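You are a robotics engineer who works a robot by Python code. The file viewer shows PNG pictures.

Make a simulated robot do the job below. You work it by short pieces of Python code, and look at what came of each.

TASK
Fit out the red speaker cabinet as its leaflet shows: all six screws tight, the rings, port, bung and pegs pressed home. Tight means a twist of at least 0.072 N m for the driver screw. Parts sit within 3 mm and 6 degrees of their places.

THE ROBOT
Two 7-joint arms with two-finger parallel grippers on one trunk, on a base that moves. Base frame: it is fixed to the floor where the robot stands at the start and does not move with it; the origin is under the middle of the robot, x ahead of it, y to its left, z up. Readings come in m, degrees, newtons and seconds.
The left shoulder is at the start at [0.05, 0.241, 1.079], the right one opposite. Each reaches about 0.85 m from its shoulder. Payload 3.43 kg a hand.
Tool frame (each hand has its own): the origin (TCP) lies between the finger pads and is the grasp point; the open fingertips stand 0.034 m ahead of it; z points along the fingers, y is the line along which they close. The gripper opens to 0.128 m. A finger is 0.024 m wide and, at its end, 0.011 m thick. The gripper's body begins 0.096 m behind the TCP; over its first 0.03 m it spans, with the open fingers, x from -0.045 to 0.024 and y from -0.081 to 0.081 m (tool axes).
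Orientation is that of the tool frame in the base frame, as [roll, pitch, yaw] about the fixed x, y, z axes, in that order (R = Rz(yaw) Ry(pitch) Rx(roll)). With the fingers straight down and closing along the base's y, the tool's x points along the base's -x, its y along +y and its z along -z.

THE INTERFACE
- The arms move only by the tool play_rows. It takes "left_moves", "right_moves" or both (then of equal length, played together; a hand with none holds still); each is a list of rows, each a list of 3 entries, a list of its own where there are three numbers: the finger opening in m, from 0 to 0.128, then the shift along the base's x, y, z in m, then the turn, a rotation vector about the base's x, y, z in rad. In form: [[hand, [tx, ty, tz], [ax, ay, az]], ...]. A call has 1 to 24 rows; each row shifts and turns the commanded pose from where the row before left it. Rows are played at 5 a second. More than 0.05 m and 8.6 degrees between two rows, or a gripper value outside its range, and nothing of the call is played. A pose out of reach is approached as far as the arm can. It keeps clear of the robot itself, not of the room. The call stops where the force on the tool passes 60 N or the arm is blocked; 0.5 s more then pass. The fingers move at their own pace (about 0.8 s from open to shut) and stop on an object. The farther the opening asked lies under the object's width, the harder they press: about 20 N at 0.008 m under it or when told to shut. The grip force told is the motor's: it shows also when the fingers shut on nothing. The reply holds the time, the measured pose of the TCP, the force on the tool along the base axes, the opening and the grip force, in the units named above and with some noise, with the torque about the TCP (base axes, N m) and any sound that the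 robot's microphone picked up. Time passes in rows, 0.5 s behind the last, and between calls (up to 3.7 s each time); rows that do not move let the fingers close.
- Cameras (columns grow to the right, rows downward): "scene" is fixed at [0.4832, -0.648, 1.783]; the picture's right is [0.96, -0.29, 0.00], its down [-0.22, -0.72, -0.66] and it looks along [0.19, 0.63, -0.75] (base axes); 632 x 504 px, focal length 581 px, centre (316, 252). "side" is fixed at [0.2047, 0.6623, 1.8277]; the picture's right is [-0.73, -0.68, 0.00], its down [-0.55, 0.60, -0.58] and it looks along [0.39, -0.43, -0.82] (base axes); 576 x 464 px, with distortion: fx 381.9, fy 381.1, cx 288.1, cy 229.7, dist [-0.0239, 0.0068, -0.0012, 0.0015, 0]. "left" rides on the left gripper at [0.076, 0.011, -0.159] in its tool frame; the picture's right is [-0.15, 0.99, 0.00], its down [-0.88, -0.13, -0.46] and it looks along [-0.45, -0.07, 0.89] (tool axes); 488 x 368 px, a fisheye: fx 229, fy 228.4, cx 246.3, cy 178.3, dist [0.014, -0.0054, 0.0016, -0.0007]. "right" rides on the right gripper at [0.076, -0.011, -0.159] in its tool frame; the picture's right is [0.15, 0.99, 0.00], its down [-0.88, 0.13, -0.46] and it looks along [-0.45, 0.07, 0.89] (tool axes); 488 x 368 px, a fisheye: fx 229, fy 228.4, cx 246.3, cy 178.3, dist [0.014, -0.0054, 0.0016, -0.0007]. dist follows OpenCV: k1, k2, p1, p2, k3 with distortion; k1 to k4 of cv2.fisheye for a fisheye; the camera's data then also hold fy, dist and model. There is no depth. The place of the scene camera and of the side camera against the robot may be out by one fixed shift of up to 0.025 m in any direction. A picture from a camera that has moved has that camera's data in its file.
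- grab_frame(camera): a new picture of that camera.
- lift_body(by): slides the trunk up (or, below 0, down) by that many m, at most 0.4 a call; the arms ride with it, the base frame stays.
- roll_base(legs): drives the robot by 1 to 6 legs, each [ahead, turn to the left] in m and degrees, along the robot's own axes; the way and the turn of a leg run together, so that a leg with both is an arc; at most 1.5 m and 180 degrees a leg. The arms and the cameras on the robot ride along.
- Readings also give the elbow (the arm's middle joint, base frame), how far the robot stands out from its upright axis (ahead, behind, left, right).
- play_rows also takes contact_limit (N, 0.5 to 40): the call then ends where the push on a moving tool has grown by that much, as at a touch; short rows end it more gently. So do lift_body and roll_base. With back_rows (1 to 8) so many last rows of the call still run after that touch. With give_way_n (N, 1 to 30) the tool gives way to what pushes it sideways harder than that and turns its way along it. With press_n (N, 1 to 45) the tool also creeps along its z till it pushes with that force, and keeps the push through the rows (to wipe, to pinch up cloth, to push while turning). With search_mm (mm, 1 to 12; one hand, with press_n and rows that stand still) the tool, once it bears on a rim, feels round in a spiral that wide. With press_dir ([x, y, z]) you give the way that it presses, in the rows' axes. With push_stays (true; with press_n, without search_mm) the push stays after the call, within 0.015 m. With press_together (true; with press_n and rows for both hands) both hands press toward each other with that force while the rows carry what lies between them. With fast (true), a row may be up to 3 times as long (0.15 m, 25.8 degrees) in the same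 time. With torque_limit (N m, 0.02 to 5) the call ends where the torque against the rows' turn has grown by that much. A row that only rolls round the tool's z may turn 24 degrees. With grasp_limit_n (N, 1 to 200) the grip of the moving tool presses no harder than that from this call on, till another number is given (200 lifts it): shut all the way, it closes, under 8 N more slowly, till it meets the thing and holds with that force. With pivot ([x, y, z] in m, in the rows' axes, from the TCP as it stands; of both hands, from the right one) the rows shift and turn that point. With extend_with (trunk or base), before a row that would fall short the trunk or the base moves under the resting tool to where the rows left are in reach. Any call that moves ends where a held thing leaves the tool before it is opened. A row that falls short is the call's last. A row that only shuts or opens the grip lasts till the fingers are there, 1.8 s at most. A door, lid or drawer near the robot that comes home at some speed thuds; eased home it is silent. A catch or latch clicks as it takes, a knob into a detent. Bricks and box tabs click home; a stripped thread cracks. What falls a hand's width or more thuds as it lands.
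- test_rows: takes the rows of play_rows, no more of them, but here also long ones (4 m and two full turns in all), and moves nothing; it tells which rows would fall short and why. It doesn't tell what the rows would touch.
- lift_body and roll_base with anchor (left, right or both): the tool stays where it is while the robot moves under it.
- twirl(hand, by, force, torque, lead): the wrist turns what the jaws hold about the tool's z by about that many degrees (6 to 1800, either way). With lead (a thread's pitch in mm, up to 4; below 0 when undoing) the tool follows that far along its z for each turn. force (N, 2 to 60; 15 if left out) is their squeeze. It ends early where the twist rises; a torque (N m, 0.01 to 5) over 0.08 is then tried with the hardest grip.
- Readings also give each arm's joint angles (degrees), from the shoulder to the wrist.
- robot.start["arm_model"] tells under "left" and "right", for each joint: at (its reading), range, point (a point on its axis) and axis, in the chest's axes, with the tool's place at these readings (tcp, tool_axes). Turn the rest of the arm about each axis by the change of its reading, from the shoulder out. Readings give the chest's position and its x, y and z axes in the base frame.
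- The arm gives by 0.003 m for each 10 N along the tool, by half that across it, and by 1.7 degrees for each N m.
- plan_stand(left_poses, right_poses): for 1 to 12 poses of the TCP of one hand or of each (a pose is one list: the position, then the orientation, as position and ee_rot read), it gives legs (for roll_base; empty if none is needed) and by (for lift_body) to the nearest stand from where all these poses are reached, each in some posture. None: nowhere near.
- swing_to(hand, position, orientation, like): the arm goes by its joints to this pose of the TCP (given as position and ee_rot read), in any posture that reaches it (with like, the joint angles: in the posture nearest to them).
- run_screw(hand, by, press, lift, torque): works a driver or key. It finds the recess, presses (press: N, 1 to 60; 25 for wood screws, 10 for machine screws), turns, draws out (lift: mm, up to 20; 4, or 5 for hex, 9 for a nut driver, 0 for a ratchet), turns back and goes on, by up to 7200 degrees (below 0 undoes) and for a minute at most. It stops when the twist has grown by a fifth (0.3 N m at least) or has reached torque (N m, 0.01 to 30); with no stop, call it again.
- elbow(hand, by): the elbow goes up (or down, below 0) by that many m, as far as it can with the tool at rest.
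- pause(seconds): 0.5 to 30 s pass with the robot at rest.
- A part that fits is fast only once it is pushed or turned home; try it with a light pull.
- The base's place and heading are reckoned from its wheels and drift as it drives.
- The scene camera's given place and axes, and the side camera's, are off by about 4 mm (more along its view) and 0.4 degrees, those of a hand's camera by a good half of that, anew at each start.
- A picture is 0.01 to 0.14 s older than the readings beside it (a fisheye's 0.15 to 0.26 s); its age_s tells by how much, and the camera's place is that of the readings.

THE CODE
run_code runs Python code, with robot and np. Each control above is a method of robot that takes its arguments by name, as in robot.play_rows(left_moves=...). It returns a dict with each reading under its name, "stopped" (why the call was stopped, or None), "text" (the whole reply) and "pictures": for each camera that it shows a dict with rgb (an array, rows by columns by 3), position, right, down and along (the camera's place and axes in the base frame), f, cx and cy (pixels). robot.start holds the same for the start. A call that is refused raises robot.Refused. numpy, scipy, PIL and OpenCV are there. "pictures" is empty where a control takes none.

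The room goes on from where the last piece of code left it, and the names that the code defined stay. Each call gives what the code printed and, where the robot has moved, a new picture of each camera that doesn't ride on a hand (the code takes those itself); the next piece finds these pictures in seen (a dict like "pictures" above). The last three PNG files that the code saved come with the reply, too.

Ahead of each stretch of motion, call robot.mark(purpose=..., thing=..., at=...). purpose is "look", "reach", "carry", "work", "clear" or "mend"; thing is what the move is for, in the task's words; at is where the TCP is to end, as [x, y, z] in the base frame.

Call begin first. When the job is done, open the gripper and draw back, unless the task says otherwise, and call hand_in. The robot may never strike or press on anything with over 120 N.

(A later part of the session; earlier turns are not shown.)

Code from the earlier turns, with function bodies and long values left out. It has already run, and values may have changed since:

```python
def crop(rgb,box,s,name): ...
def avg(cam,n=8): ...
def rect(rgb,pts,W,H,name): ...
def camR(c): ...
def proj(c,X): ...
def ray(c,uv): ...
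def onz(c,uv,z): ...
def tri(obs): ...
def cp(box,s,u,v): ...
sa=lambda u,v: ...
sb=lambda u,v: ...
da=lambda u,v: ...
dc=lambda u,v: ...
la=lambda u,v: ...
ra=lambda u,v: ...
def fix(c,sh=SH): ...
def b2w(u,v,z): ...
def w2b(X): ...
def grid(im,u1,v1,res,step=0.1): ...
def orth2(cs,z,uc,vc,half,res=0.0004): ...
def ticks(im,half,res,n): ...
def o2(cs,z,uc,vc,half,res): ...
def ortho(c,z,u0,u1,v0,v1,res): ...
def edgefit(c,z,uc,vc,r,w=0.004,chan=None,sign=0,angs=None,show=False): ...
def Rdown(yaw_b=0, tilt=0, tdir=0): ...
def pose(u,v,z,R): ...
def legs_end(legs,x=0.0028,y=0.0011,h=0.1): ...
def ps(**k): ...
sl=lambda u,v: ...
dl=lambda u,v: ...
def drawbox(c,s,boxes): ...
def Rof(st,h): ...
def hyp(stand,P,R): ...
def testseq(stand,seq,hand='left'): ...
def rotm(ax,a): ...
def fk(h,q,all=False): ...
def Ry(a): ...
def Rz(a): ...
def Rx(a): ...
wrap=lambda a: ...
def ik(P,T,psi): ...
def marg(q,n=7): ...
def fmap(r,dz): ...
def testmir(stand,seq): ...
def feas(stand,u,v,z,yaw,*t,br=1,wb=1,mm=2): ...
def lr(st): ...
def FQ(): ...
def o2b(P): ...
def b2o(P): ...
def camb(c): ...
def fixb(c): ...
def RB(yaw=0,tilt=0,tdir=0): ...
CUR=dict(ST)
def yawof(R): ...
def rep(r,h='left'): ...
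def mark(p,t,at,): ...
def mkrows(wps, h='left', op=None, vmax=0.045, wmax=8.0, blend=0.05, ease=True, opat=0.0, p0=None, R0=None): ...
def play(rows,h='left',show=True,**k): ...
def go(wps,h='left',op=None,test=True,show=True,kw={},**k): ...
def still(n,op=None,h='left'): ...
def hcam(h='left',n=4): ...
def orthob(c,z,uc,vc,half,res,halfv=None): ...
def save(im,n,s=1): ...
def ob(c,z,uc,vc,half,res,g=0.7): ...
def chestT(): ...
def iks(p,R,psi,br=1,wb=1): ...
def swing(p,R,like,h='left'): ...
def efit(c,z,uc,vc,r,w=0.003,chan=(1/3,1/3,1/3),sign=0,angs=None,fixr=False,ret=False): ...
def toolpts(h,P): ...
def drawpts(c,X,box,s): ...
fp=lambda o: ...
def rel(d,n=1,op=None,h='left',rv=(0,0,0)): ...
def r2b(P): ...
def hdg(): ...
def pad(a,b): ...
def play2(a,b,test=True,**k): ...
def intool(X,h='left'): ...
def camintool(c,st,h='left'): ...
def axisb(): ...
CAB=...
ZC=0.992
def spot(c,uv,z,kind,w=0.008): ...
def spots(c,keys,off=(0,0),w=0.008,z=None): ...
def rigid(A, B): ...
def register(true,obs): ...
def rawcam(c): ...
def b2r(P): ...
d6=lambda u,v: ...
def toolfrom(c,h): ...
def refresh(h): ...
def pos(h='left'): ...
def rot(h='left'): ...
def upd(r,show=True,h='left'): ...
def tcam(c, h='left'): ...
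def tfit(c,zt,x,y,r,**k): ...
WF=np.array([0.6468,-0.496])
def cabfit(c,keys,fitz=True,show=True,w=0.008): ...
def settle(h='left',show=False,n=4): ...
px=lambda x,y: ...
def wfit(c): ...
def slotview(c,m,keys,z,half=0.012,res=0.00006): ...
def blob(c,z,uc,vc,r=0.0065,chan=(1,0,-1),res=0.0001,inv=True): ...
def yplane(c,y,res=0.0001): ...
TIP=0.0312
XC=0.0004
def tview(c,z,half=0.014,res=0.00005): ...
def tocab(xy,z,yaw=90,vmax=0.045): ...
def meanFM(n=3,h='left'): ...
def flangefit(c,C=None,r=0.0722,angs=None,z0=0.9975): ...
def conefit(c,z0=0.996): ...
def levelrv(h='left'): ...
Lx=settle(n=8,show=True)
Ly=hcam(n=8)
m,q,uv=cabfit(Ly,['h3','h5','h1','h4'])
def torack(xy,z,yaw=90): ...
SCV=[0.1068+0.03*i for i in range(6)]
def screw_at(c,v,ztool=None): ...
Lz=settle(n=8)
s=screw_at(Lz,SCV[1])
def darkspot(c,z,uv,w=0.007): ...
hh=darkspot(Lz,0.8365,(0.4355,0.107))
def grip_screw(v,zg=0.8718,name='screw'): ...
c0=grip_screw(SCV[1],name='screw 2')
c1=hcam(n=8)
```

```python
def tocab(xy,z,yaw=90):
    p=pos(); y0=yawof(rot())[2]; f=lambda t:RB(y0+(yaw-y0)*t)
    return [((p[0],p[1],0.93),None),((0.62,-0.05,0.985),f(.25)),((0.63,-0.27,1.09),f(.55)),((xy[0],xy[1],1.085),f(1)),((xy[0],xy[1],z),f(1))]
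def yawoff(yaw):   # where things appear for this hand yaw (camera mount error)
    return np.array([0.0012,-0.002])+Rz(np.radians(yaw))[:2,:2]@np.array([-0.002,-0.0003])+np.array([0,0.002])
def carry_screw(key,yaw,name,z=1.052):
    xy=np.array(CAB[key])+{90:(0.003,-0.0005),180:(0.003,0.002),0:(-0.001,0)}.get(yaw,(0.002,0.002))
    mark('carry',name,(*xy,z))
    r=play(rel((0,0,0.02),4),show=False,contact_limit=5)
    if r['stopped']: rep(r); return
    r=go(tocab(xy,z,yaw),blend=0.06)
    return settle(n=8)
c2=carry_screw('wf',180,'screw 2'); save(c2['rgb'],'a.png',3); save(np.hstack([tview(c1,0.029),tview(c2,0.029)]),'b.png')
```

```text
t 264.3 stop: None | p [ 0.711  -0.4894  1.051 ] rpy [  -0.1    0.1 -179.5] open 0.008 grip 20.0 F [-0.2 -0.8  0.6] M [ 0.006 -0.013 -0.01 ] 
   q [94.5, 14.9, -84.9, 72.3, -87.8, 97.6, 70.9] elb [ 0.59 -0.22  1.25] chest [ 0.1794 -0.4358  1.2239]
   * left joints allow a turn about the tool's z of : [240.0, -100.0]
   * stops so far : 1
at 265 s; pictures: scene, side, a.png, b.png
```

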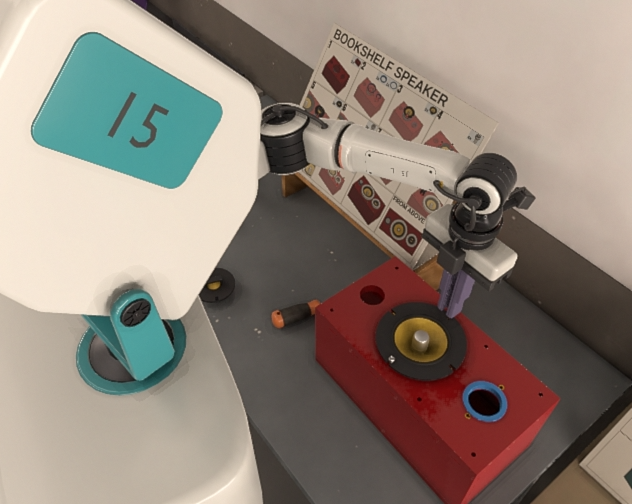

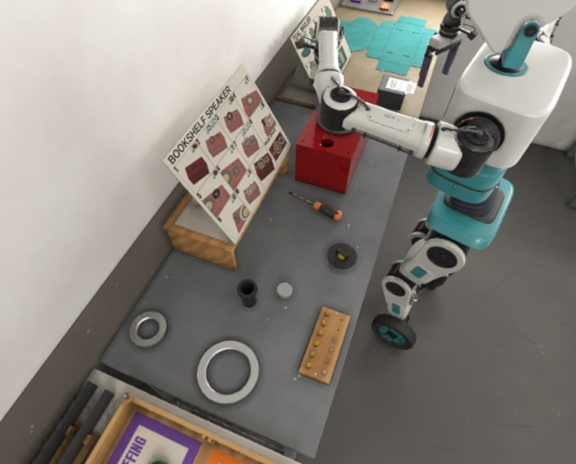

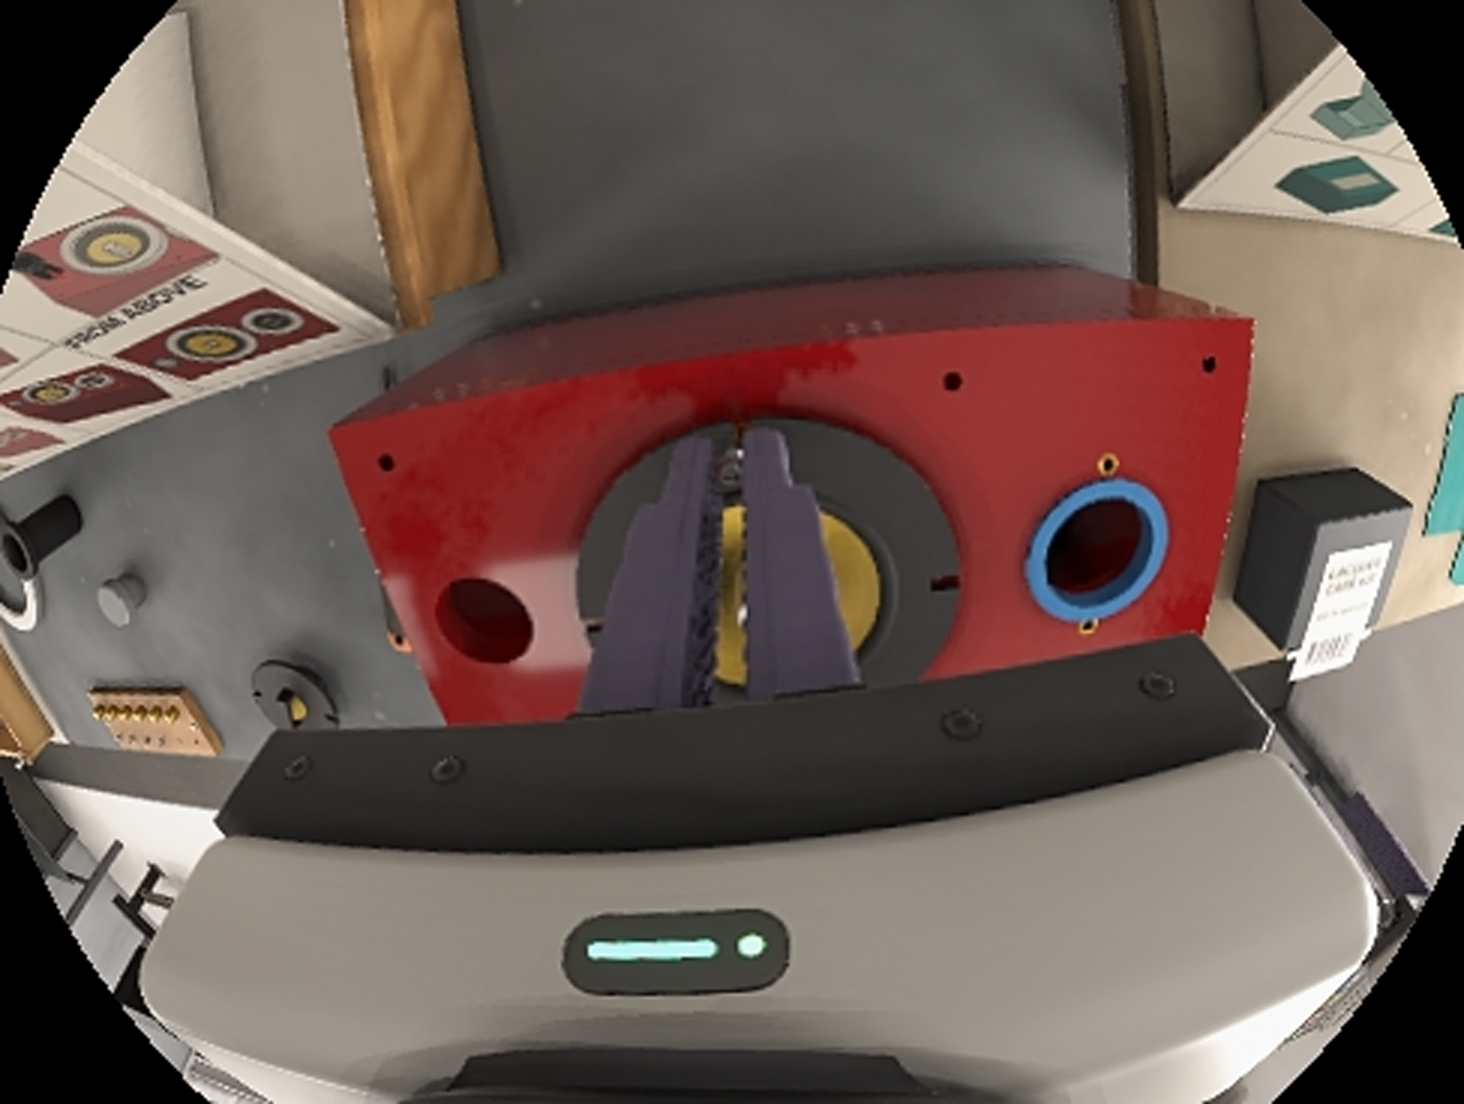

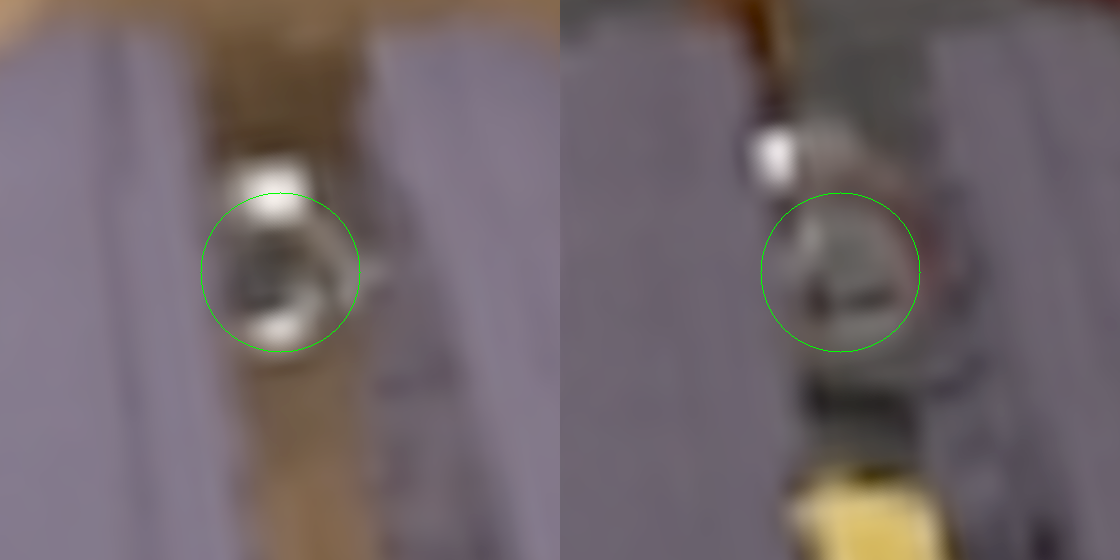

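```python
def aim(c,key,keys,pt):
    m,q,uv=cabfit(c,keys); t=toolpts('left',pt); d=m(CAB[key])-t[:2]; h=pos()[2]-TIP-ZC-q[3]
    print('aim',np.round(d*1000,2),'fingertips over baffle',round(h*1000,1)); return d,h
def insert_screw(c,key,keys,pt,name,h1=0.0215):
    d,h=aim(c,key,keys,pt); mark('carry',name,(*CAB[key],1.032))
    r=play(rel((d[0],d[1],h1-h),3),show=False,contact_limit=3)
    c=settle(n=8); d,h=aim(c,key,keys,pt)
    if np.hypot(*d)>0.0012:
        r=play(rel((d[0],d[1],0),1),show=False); c=settle(n=8); d,h=aim(c,key,keys,pt)
    r=play(rel((d[0],d[1],-0.0015),1)+rel((0,0,-(h-0.0015-0.003)),18),contact_limit=2.5)
    c=settle(n=8); d,h=aim(c,key,keys,pt); print(CUR['left_mean force']); return c,d,h
c3,d,h=insert_screw(c2,'wf',['h2','h4','h6','tf'],[0.0006,0,0.044],'screw 2')
save(np.hstack([tview(c2,0.029),tview(c3,0.029)]),'b.png')
```

```text
cab du,dv mm [2.46 2.7 ] deg -0.109 dz -0.78 {'h2': [-0.0, -0.0], 'h4': [0.06, -0.05], 'h6': [-0.08, -0.15], 'tf': [0.01, 0.36]}
aim [ 1.29 -4.39] fingertips over baffle 28.6
cab du,dv mm [3.16 2.86] deg -0.067 dz -1.48 {'h2': [-0.01, -0.01], 'h4': [0.08, -0.0], 'h6': [-0.06, -0.15], 'tf': [-0.02, 0.17]}
aim [-0.32 -0.15] fingertips over baffle 21.4
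t 269.4 stop: stopped in row 13 (left hand): the force on the tool changed by as much as was asked; the commanded pose now lies on the row's line, as far along as the tool got | p [ 0.7136 -0.4927  1.0339] rpy [  -0.3   -0.1 -179.6] open 0.0079 grip 19.8 F [ 0.5  0.5 -2.4] M [0.065 0.028 0.03 ] 
   q [92.9, 14.3, -85.8, 71.7, -88.9, 95.9, 70.7] elb [ 0.59 -0.22  1.24] chest [ 0.1795 -0.4357  1.2239]
   * left joints allow a turn about the tool's z of : [240.0, -100.0]
   * stops so far : 1
   * stopped in row 13 (left hand) : the force on the tool changed by as much as was asked; the commanded pose now lies on the row's line, as far along as the tool got
cab du,dv mm [3.39 3.07] deg -0.098 dz 0.41 {'h2': [0.06, -0.04], 'h4': [-0.11, -0.02], 'h6': [0.02, -0.17], 'tf': [0.07, 0.6]}
aim [-0.26 -0.51] fingertips over baffle 10.3
[-1.47, 0.82, -0.71]
at 270 s; pictures: scene, side, b.png
```

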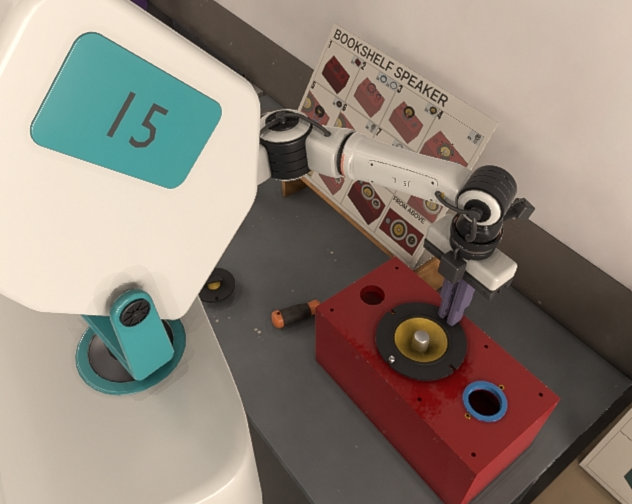

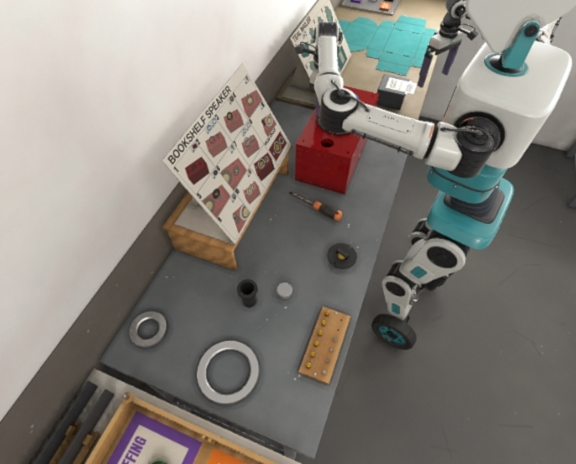

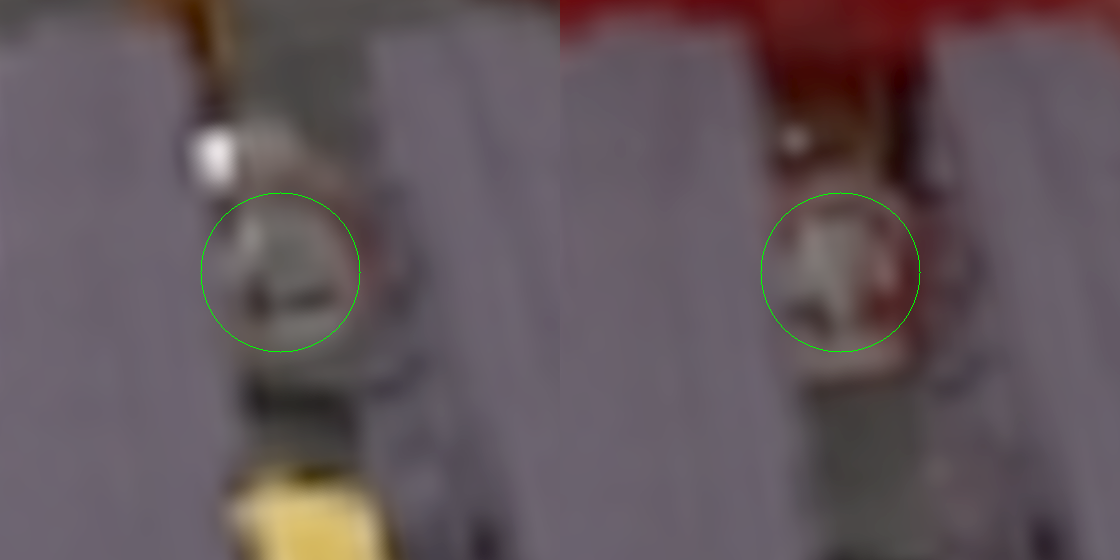

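```python
def start_screw(name,ang=216):
    mark('work',name,pos()); n=int(np.ceil(ang/23.5))
    r=play(still(1)+rel((0,0,0),n,rv=(0,0,-ang)),press_n=4)
    z0=o2b(CUR['left_position'])[2]
    r=play(rel((0,0,0.005),7),contact_limit=7)
    print('rise',round((o2b(CUR['left_position'])[2]-z0)*1000,1),'mm'); return r
r=start_screw('screw 2',220)
meanFM(1); c4=hcam(n=8); save(np.hstack([tview(c3,0.029),tview(c4,0.029)]),'b.png')
```

```text
t 272.8 stop: None | p [ 0.7098 -0.4955  1.0335] rpy [ -0.1   0.1 -39.4] open 0.0081 grip 20.1 F [-1.2  4.2  3.6] M [ 0.092  0.071 -0.02 ] 
   q [92.3, 14.4, -84.9, 71.7, -89.6, 96.1, -149.4] elb [ 0.59 -0.22  1.24] chest [ 0.179  -0.4354  1.2239]
   * left joints allow a turn about the tool's z of : [20.0, -320.0]
   * stops so far : 1
t 274.4 stop: None | p [ 0.7102 -0.4954  1.0336] rpy [ -0.    0.3 -39.5] open 0.0081 grip 19.7 F [-0.9  3.5 -5. ] M [0.066 0.06  0.01 ] 
   q [92.3, 14.3, -84.9, 71.6, -89.5, 96.3, -149.4] elb [ 0.59 -0.22  1.24] chest [ 0.1796 -0.4355  1.2238]
   * left joints allow a turn about the tool's z of : [20.0, -320.0]
   * stops so far : 1
rise 0.0 mm
F [-1.14  2.58 -3.77] M [0.078 0.034 0.01 ] Mz [0.01]
at 275 s; pictures: scene, side, b.png
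```

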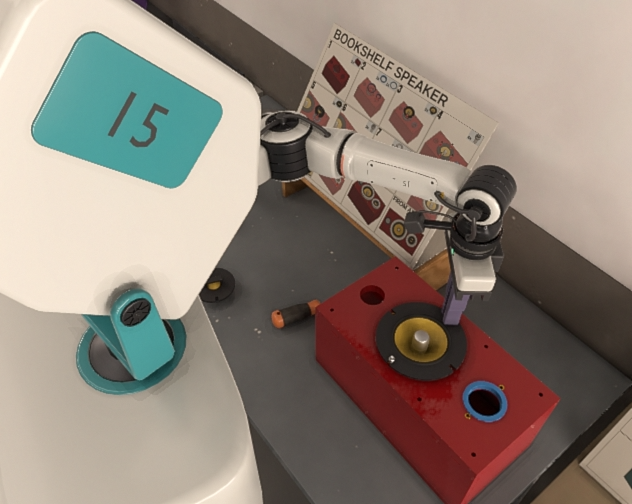

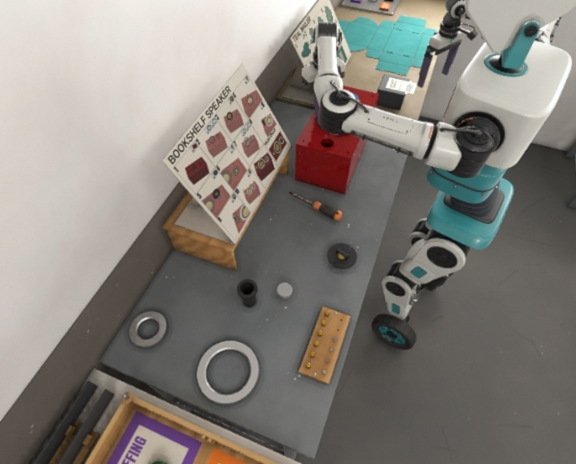

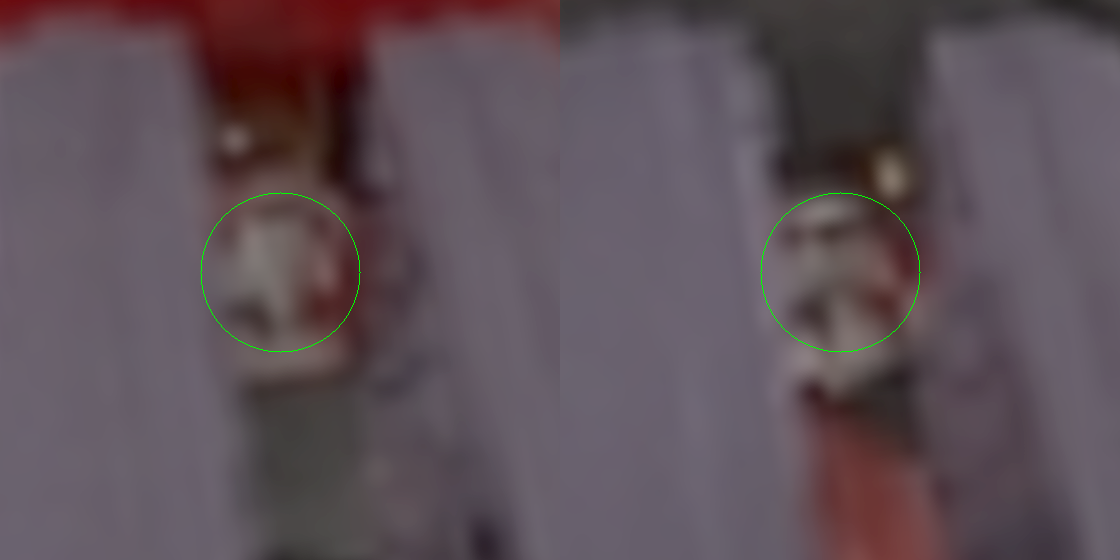

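```python
def release(name,op=0.016):
    mark('clear',name,pos()+[0,0,0.01])
    return play(rel((0,0,-0.001),1,op=op)+rel((0,0,0.009),1,op=op),show=False)
def fetch_screw(i,name):
    mark('reach',name,(0.4355,SCV[i],0.884))
    r=go(torack((0.4355,SCV[i]+XC-0.0005),0.884),op=0.02,blend=0.06)
    if r is None or r['stopped']: raise Exception('path')
    settle(); c0=grip_screw(SCV[i],zg=0.8712,name=name)
    if not 0.0074<CUR['left_opening']<0.009: raise Exception('grip')
    return c0,hcam(n=8)
release('screw 2')
c0,c1=fetch_screw(2,'screw 3')
c2=carry_screw('wl',180,'screw 3'); save(c2['rgb'],'a.png',3); save(np.hstack([tview(c0,0.029),tview(c1,0.029),tview(c2,0.029)]),'b.png')
```

```text
t 281.1 stop: None | p [0.4396 0.1636 0.8833] rpy [-0.4 -0.2 89.6] open 0.0196 grip 0.0 F [-0.1  0.4  0.7] M [ 0.022  0.002 -0.01 ] 
   q [84.2, 127.3, -107.4, 101.1, -91.0, 67.2, -104.2] elb [0.17 0.08 1.23] chest [ 0.1787 -0.4364  1.2214]
   * left joints allow a turn about the tool's z of : [60.0, -270.0]
   * stops so far : 1
at [0.4343 0.1684 0.8713] screw in tool [ 0.0004 -0.0022  0.0285] stop None
t 284.7 stop: None | p [0.4358 0.1678 0.8714] rpy [-0.4 -0.4 89.6] open 0.0084 grip 20.2 F [-0.4 -0.1 -0.1] M [-0.002  0.022 -0.02 ] 
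   q [84.4, 126.8, -109.6, 99.8, -91.0, 65.1, -105.1] elb [0.17 0.08 1.23] chest [ 0.1788 -0.4363  1.2213]
   * left_mean force : [0.09, -0.26, -0.18]
   * right_mean force : [-0.37, 0.04, 0.2]
   * left joints allow a turn about the tool's z of : [60.0, -280.0]
   * stops so far : 1
t 290.5 stop: None | p [ 0.6495 -0.4268  1.0532] rpy [   0.5   -0.  -180. ] open 0.0084 grip 20.2 F [-0.5  0.2  0.8] M [0.026 0.011 0.02 ] 
   q [94.6, 30.3, -83.9, 98.2, -84.6, 97.3, 81.3] elb [ 0.58 -0.14  1.25] chest [ 0.1798 -0.4354  1.2224]
   * left joints allow a turn about the tool's z of : [250.0, -90.0]
   * stops so far : 1
at 291 s; pictures: scene, side, a.png, b.png
```

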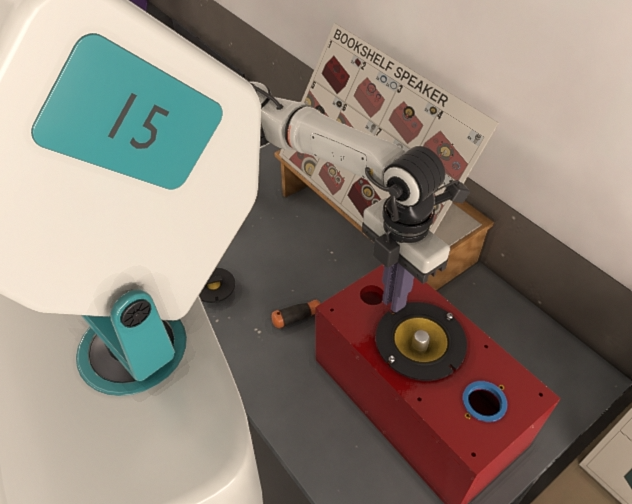

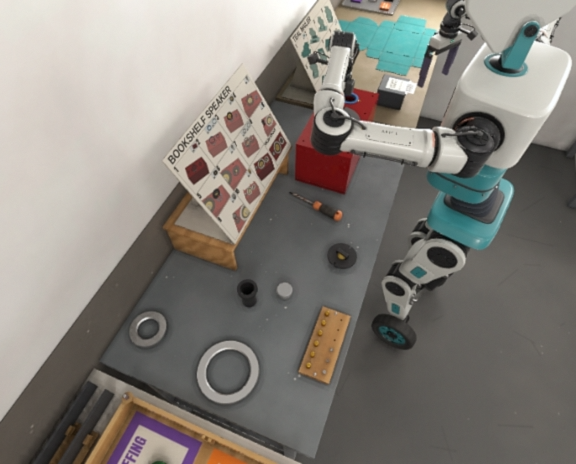

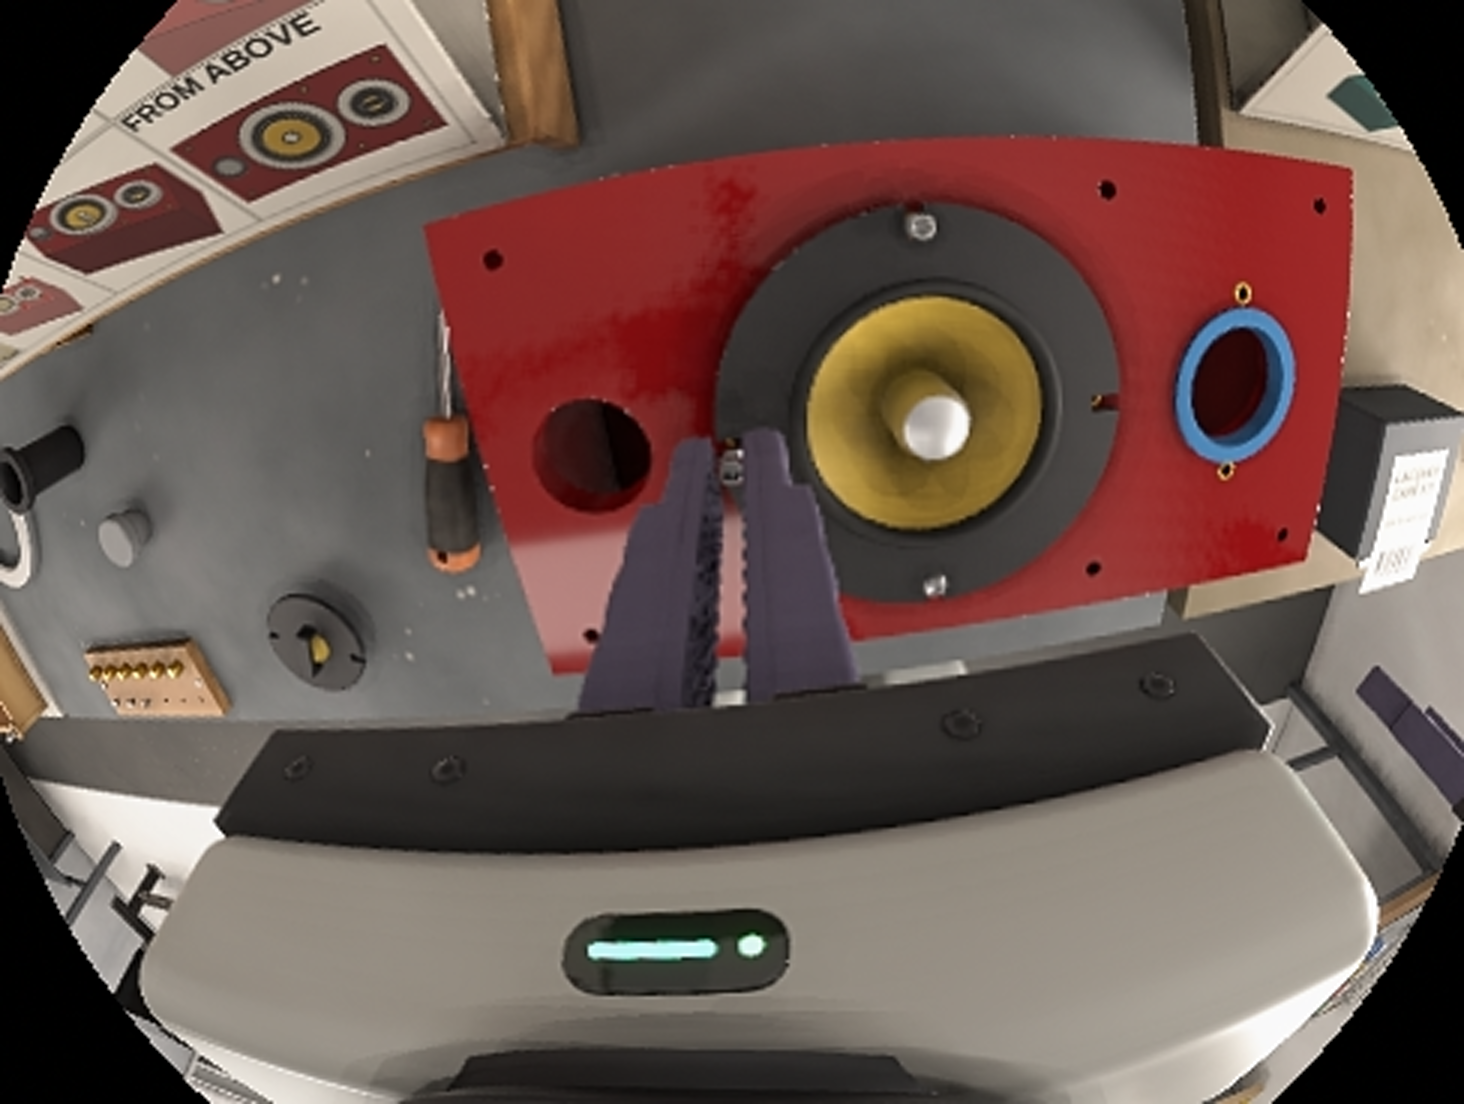

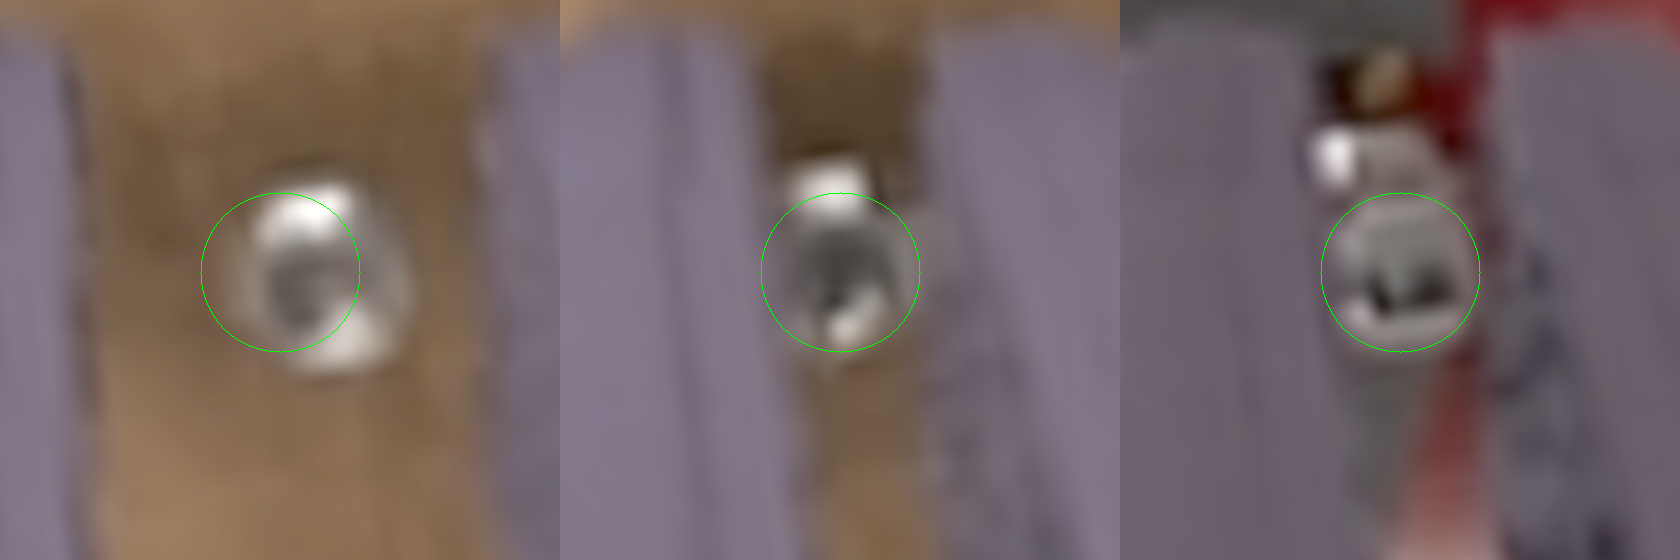

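```python
c3,d,h=insert_screw(c2,'wl',['h2','h3','h4','h5','h6','tf'],[0.0006,0,0.043],'screw 3',h1=0.0205)
if np.hypot(*d)<0.0012 and h<0.0112:
    r=start_screw('screw 3',225); meanFM(1)
c4=hcam(n=8); save(np.hstack([tview(c2,0.029),tview(c3,0.029),tview(c4,0.029)]),'b.png')
```

```text
cab du,dv mm [3.23 2.95] deg -0.185 dz 0.79 {'h2': [0.04, -0.08], 'h3': [0.29, 0.1], 'h4': [-0.07, -0.05], 'h5': [0.1, 0.1], 'h6': [-0.07, -0.09], 'tf': [-0.24, 0.13]}
aim [ 0.27 -2.49] fingertips over baffle 29.3
cab du,dv mm [4.22 2.65] deg -0.093 dz 0.99 {'h2': [0.04, -0.06], 'h3': [0.22, 0.15], 'h4': [-0.02, -0.06], 'h5': [0.04, 0.11], 'h6': [-0.13, -0.11], 'tf': [-0.13, 0.08]}
aim [ 0.03 -0.52] fingertips over baffle 20.9
t 294.4 stop: stopped in row 7 (left hand): the force on the tool changed by as much as was asked; the commanded pose now lies on the row's line, as far along as the tool got | p [ 0.6499 -0.4281  1.0419] rpy [  0.4  -0.  180. ] open 0.0084 grip 20.0 F [ 1.2  0.2 -0.1] M [ 0.015 -0.017 -0.03 ] 
   q [93.5, 29.9, -84.6, 98.1, -85.8, 96.2, 81.3] elb [ 0.58 -0.14  1.24] chest [ 0.1798 -0.4354  1.2224]
   * left joints allow a turn about the tool's z of : [250.0, -90.0]
   * stops so far : 1
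   * stopped in row 7 (left hand) : the force on the tool changed by as much as was asked; the commanded pose now lies on the row's line, as far along as the tool got
cab du,dv mm [2.54 4.37] deg -0.192 dz 1.32 {'h2': [0.07, -0.07], 'h3': [0.15, 0.14], 'h4': [-0.11, -0.07], 'h5': [0.18, 0.13], 'h6': [-0.04, -0.05], 'tf': [-0.27, 0.05]}
aim [-0.84  0.21] fingertips over baffle 17.4
[-0.44, -0.01, 0.29]
at 295 s; pictures: scene, side, b.png
```

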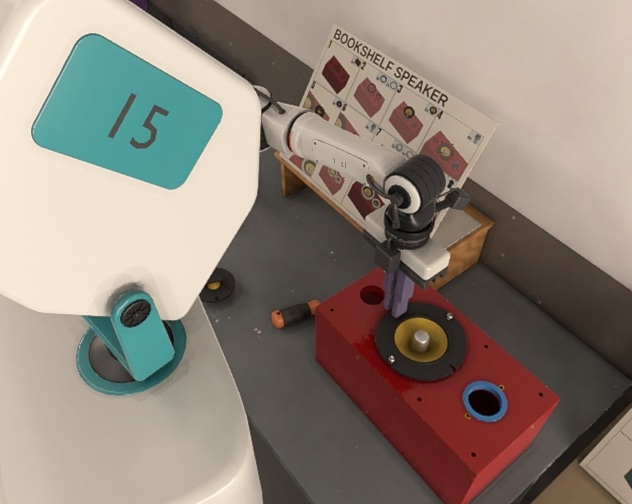

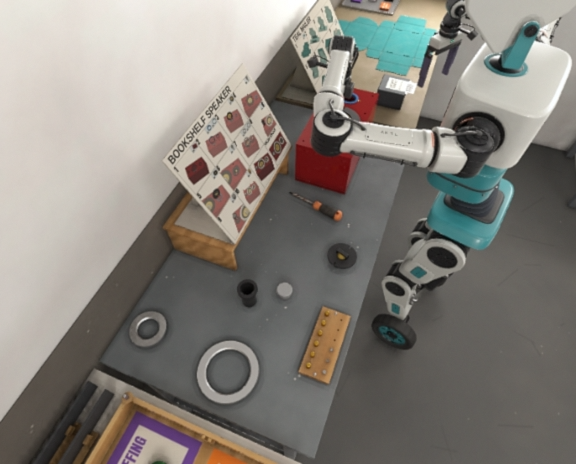

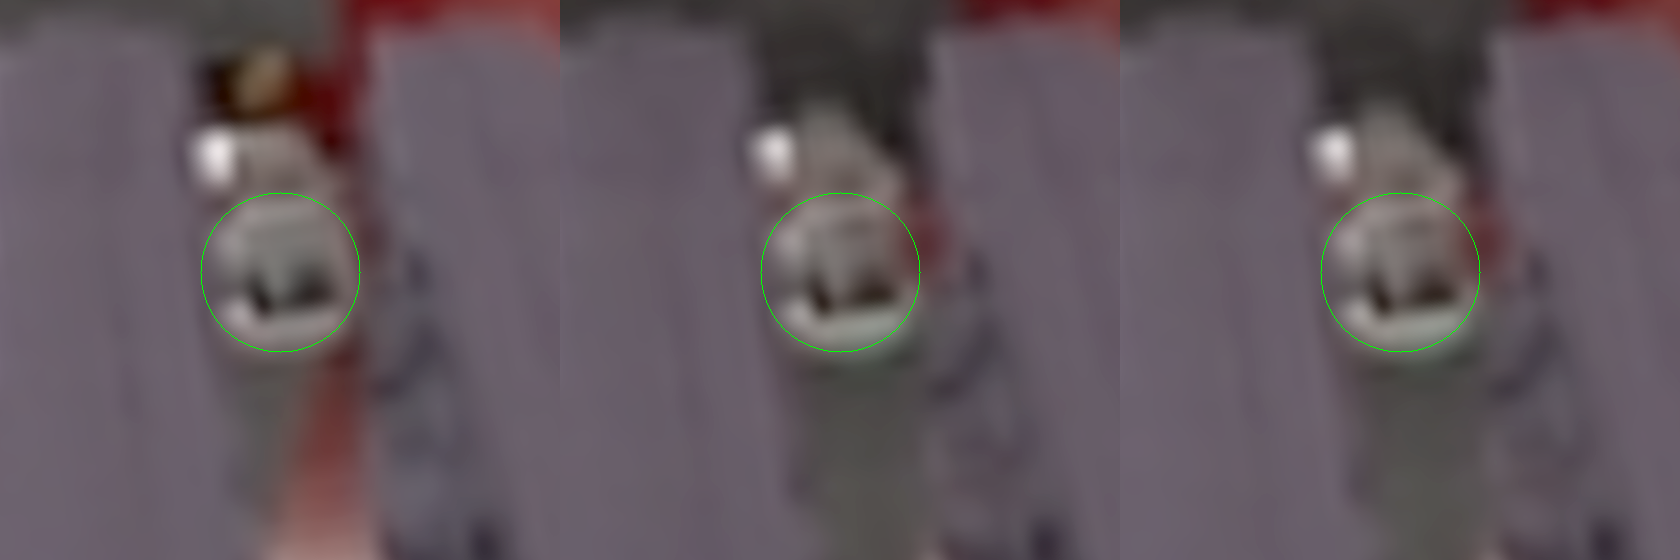

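```python
mark('mend','screw 3',(*CAB['wl'],1.033))
r=play(rel((-0.0012,0.0001,0.0004),1)+rel((0,0,-0.012),16),contact_limit=2.5)
c3=settle(n=8); d,h=aim(c3,'wl',['h2','h3','h4','h5','h6','tf'],[0.0006,0,0.043]); print(CUR['left_mean force'])
if np.hypot(*d)<0.0012 and h<0.0112:
    r=start_screw('screw 3',225); meanFM(1)
c4=hcam(n=8); save(np.hstack([tview(c2,0.029),tview(c3,0.029),tview(c4,0.029)]),'b.png')
```

```text
t 296.4 stop: stopped in row 5 (left hand): the force on the tool changed by as much as was asked; the commanded pose now lies on the row's line, as far along as the tool got | p [ 0.6487 -0.429   1.0411] rpy [  0.5  -0.1 180. ] open 0.0084 grip 19.9 F [ 0.6 -0.2  1. ] M [ 0.009 -0.004 -0.04 ] 
   q [93.5, 30.0, -84.6, 98.4, -85.8, 96.2, 81.6] elb [ 0.58 -0.14  1.24] chest [ 0.1798 -0.4354  1.2224]
   * left joints allow a turn about the tool's z of : [250.0, -90.0]
   * stops so far : 1
   * stopped in row 5 (left hand) : the force on the tool changed by as much as was asked; the commanded pose now lies on the row's line, as far along as the tool got
cab du,dv mm [2.92 3.54] deg -0.176 dz 0.65 {'h2': [0.06, -0.07], 'h3': [0.24, 0.15], 'h4': [-0.08, -0.13], 'h5': [0.1, 0.11], 'h6': [-0.1, -0.08], 'tf': [-0.16, 0.15]}
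aim [0.76 0.39] fingertips over baffle 17.2
[-0.37, -0.07, 0.45]
at 297 s; pictures: scene, side, b.png
```

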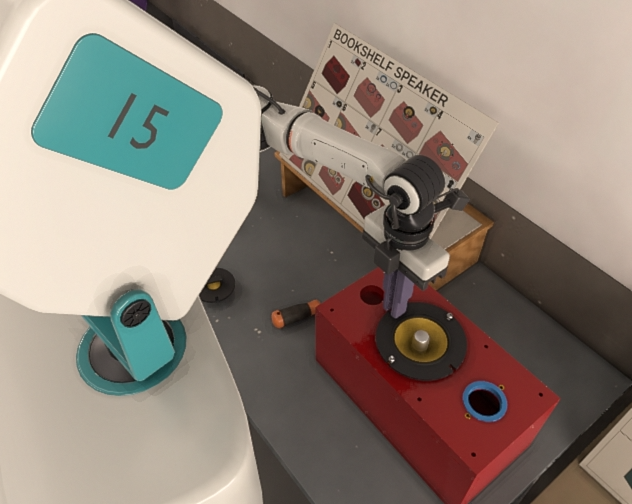

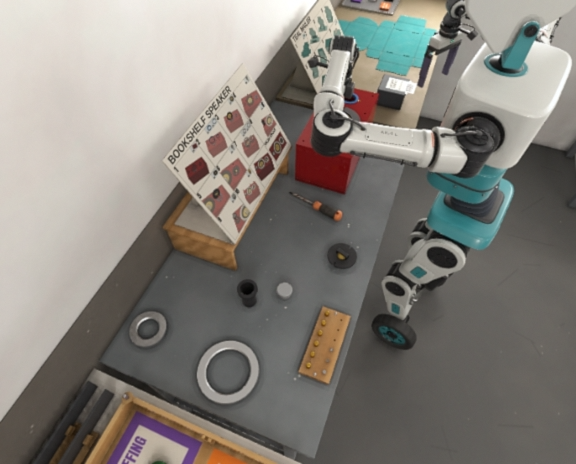

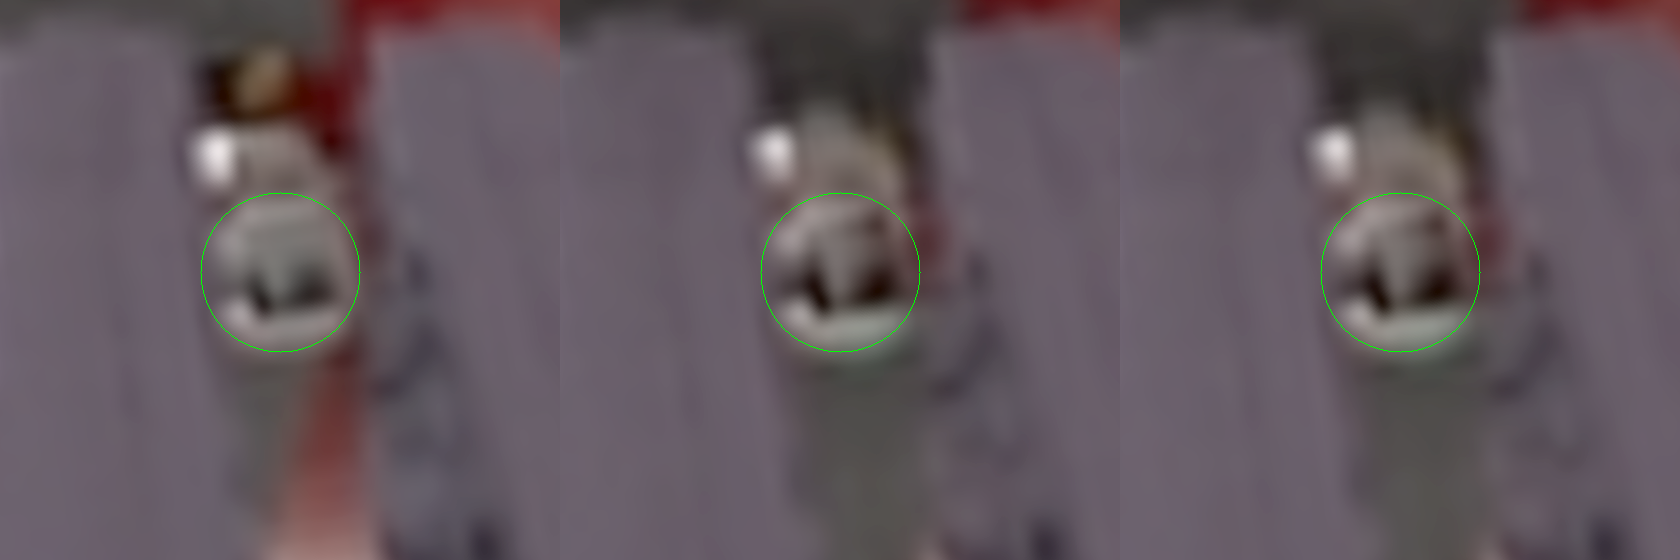

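```python
for c in (c2,c3):
    m,q,uv=cabfit(c,['h2','h3','h4','h5','h6','tf'],show=False)
    for z in (0.9965,0.9975): print(z,(efit(c,z+q[3],*m(WF),0.0722,chan=(1,-1,0),sign=1,angs=np.r_[8:70:2,196:262:2,278:352:2])-[*m(WF),0,0,0])*1000)
m2,q2,uv=cabfit(c2,['h2','h3','h4','h5','h6','tf'],show=False)
save(np.vstack([slotview(c2,m2,['wn','wl','wf','wr'],z) for z in (ZC+q2[3],ZC+q2[3]+0.0052)]+[slotview(c3,m,['wn','wl','wf','wr'],ZC+q[3]+0.0052)]),'b.png')
```

```text
0.9965 [    -1.5733     -0.8219     72.4925    101.8012 101000.    ]
0.9975 [    -1.2243     -0.5662     72.1573    101.0889 101000.    ]
0.9965 [    -1.6546     -0.918      72.5396    100.8468 101000.    ]
0.9975 [    -1.2844     -0.6615     72.1842    100.6659 101000.    ]
at 297 s; pictures: b.png
```

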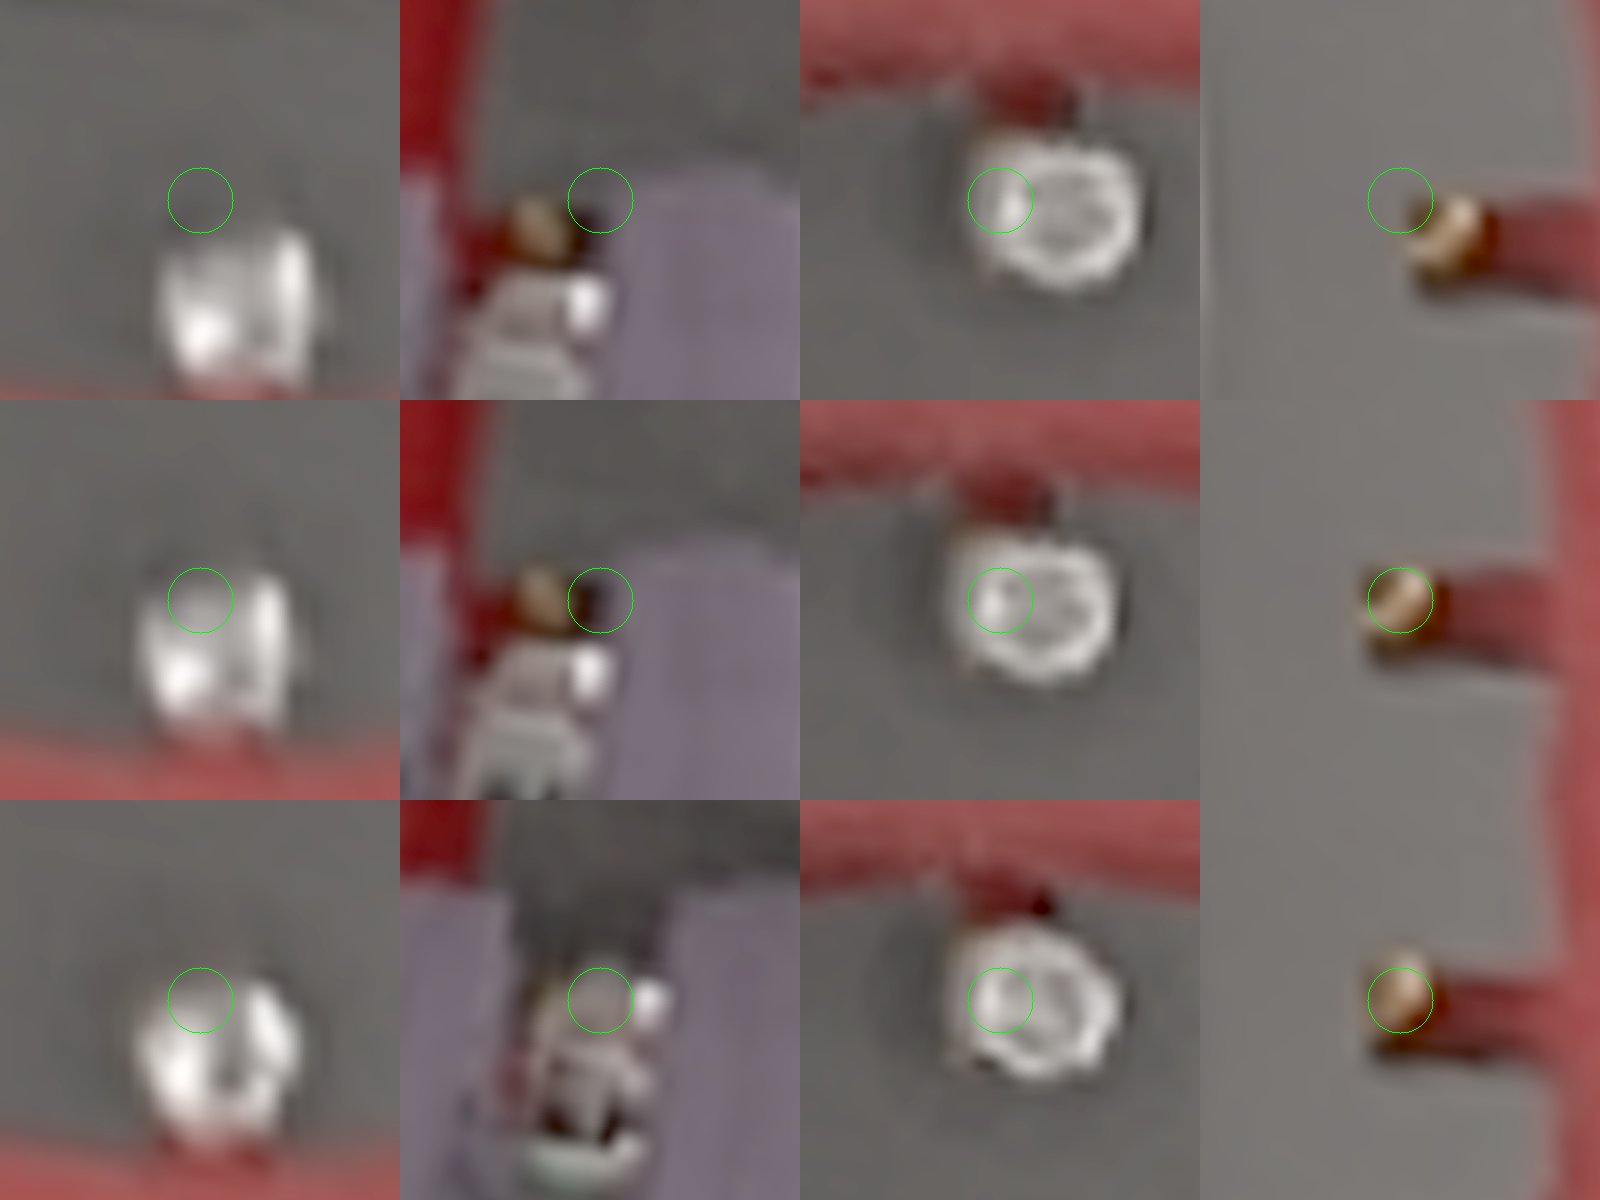

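```python
mark('mend','screw 3',(*CAB['wl'],1.033))
r=play(rel((-0.0010,0.0002,0.0004),1)+rel((0,0,-0.012),16),contact_limit=3)
c3=settle(n=8); d,h=aim(c3,'wl',['h2','h3','h4','h5','h6','tf'],[0.0015,0,0.043]); print(CUR['left_mean force'])
m,q,uv=cabfit(c3,['h2','h3','h4','h5','h6','tf'],show=False)
print((efit(c3,0.9975+q[3],*m(WF),0.0722,chan=(1,-1,0),sign=1,angs=np.r_[8:70:2,196:262:2,278:352:2])-[*m(WF),0,0,0])*1000)
save(np.hstack([tview(c2,0.029),tview(c3,0.029)]),'b.png')
```

```text
t 300.6 stop: stopped in row 15 (left hand): the force on the tool changed by as much as was asked; the commanded pose now lies on the row's line, as far along as the tool got | p [ 0.6468 -0.4285  1.0333] rpy [   0.5   -0.1 -179.9] open 0.0084 grip 19.9 F [0.1 0.4 0.1] M [ 0.019 -0.007  0.01 ] 
   q [92.7, 30.2, -85.0, 99.0, -86.6, 95.5, 81.7] elb [ 0.58 -0.14  1.24] chest [ 0.1798 -0.4354  1.2224]
   * left joints allow a turn about the tool's z of : [250.0, -90.0]
   * stops so far : 1
   * stopped in row 15 (left hand) : the force on the tool changed by as much as was asked; the commanded pose now lies on the row's line, as far along as the tool got
cab du,dv mm [1.89 3.09] deg -0.087 dz 1.09 {'h2': [-0.01, -0.02], 'h3': [0.12, 0.02], 'h4': [0.03, -0.07], 'h5': [0.05, 0.03], 'h6': [-0.05, -0.0], 'tf': [-0.18, 0.07]}
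aim [ 0.63 -0.5 ] fingertips over baffle 9.0
[-0.05, 0.02, -0.07]
[    -1.2231     -0.7559     72.2355    146.0959 101000.    ]
at 301 s; pictures: scene, side, b.png
```

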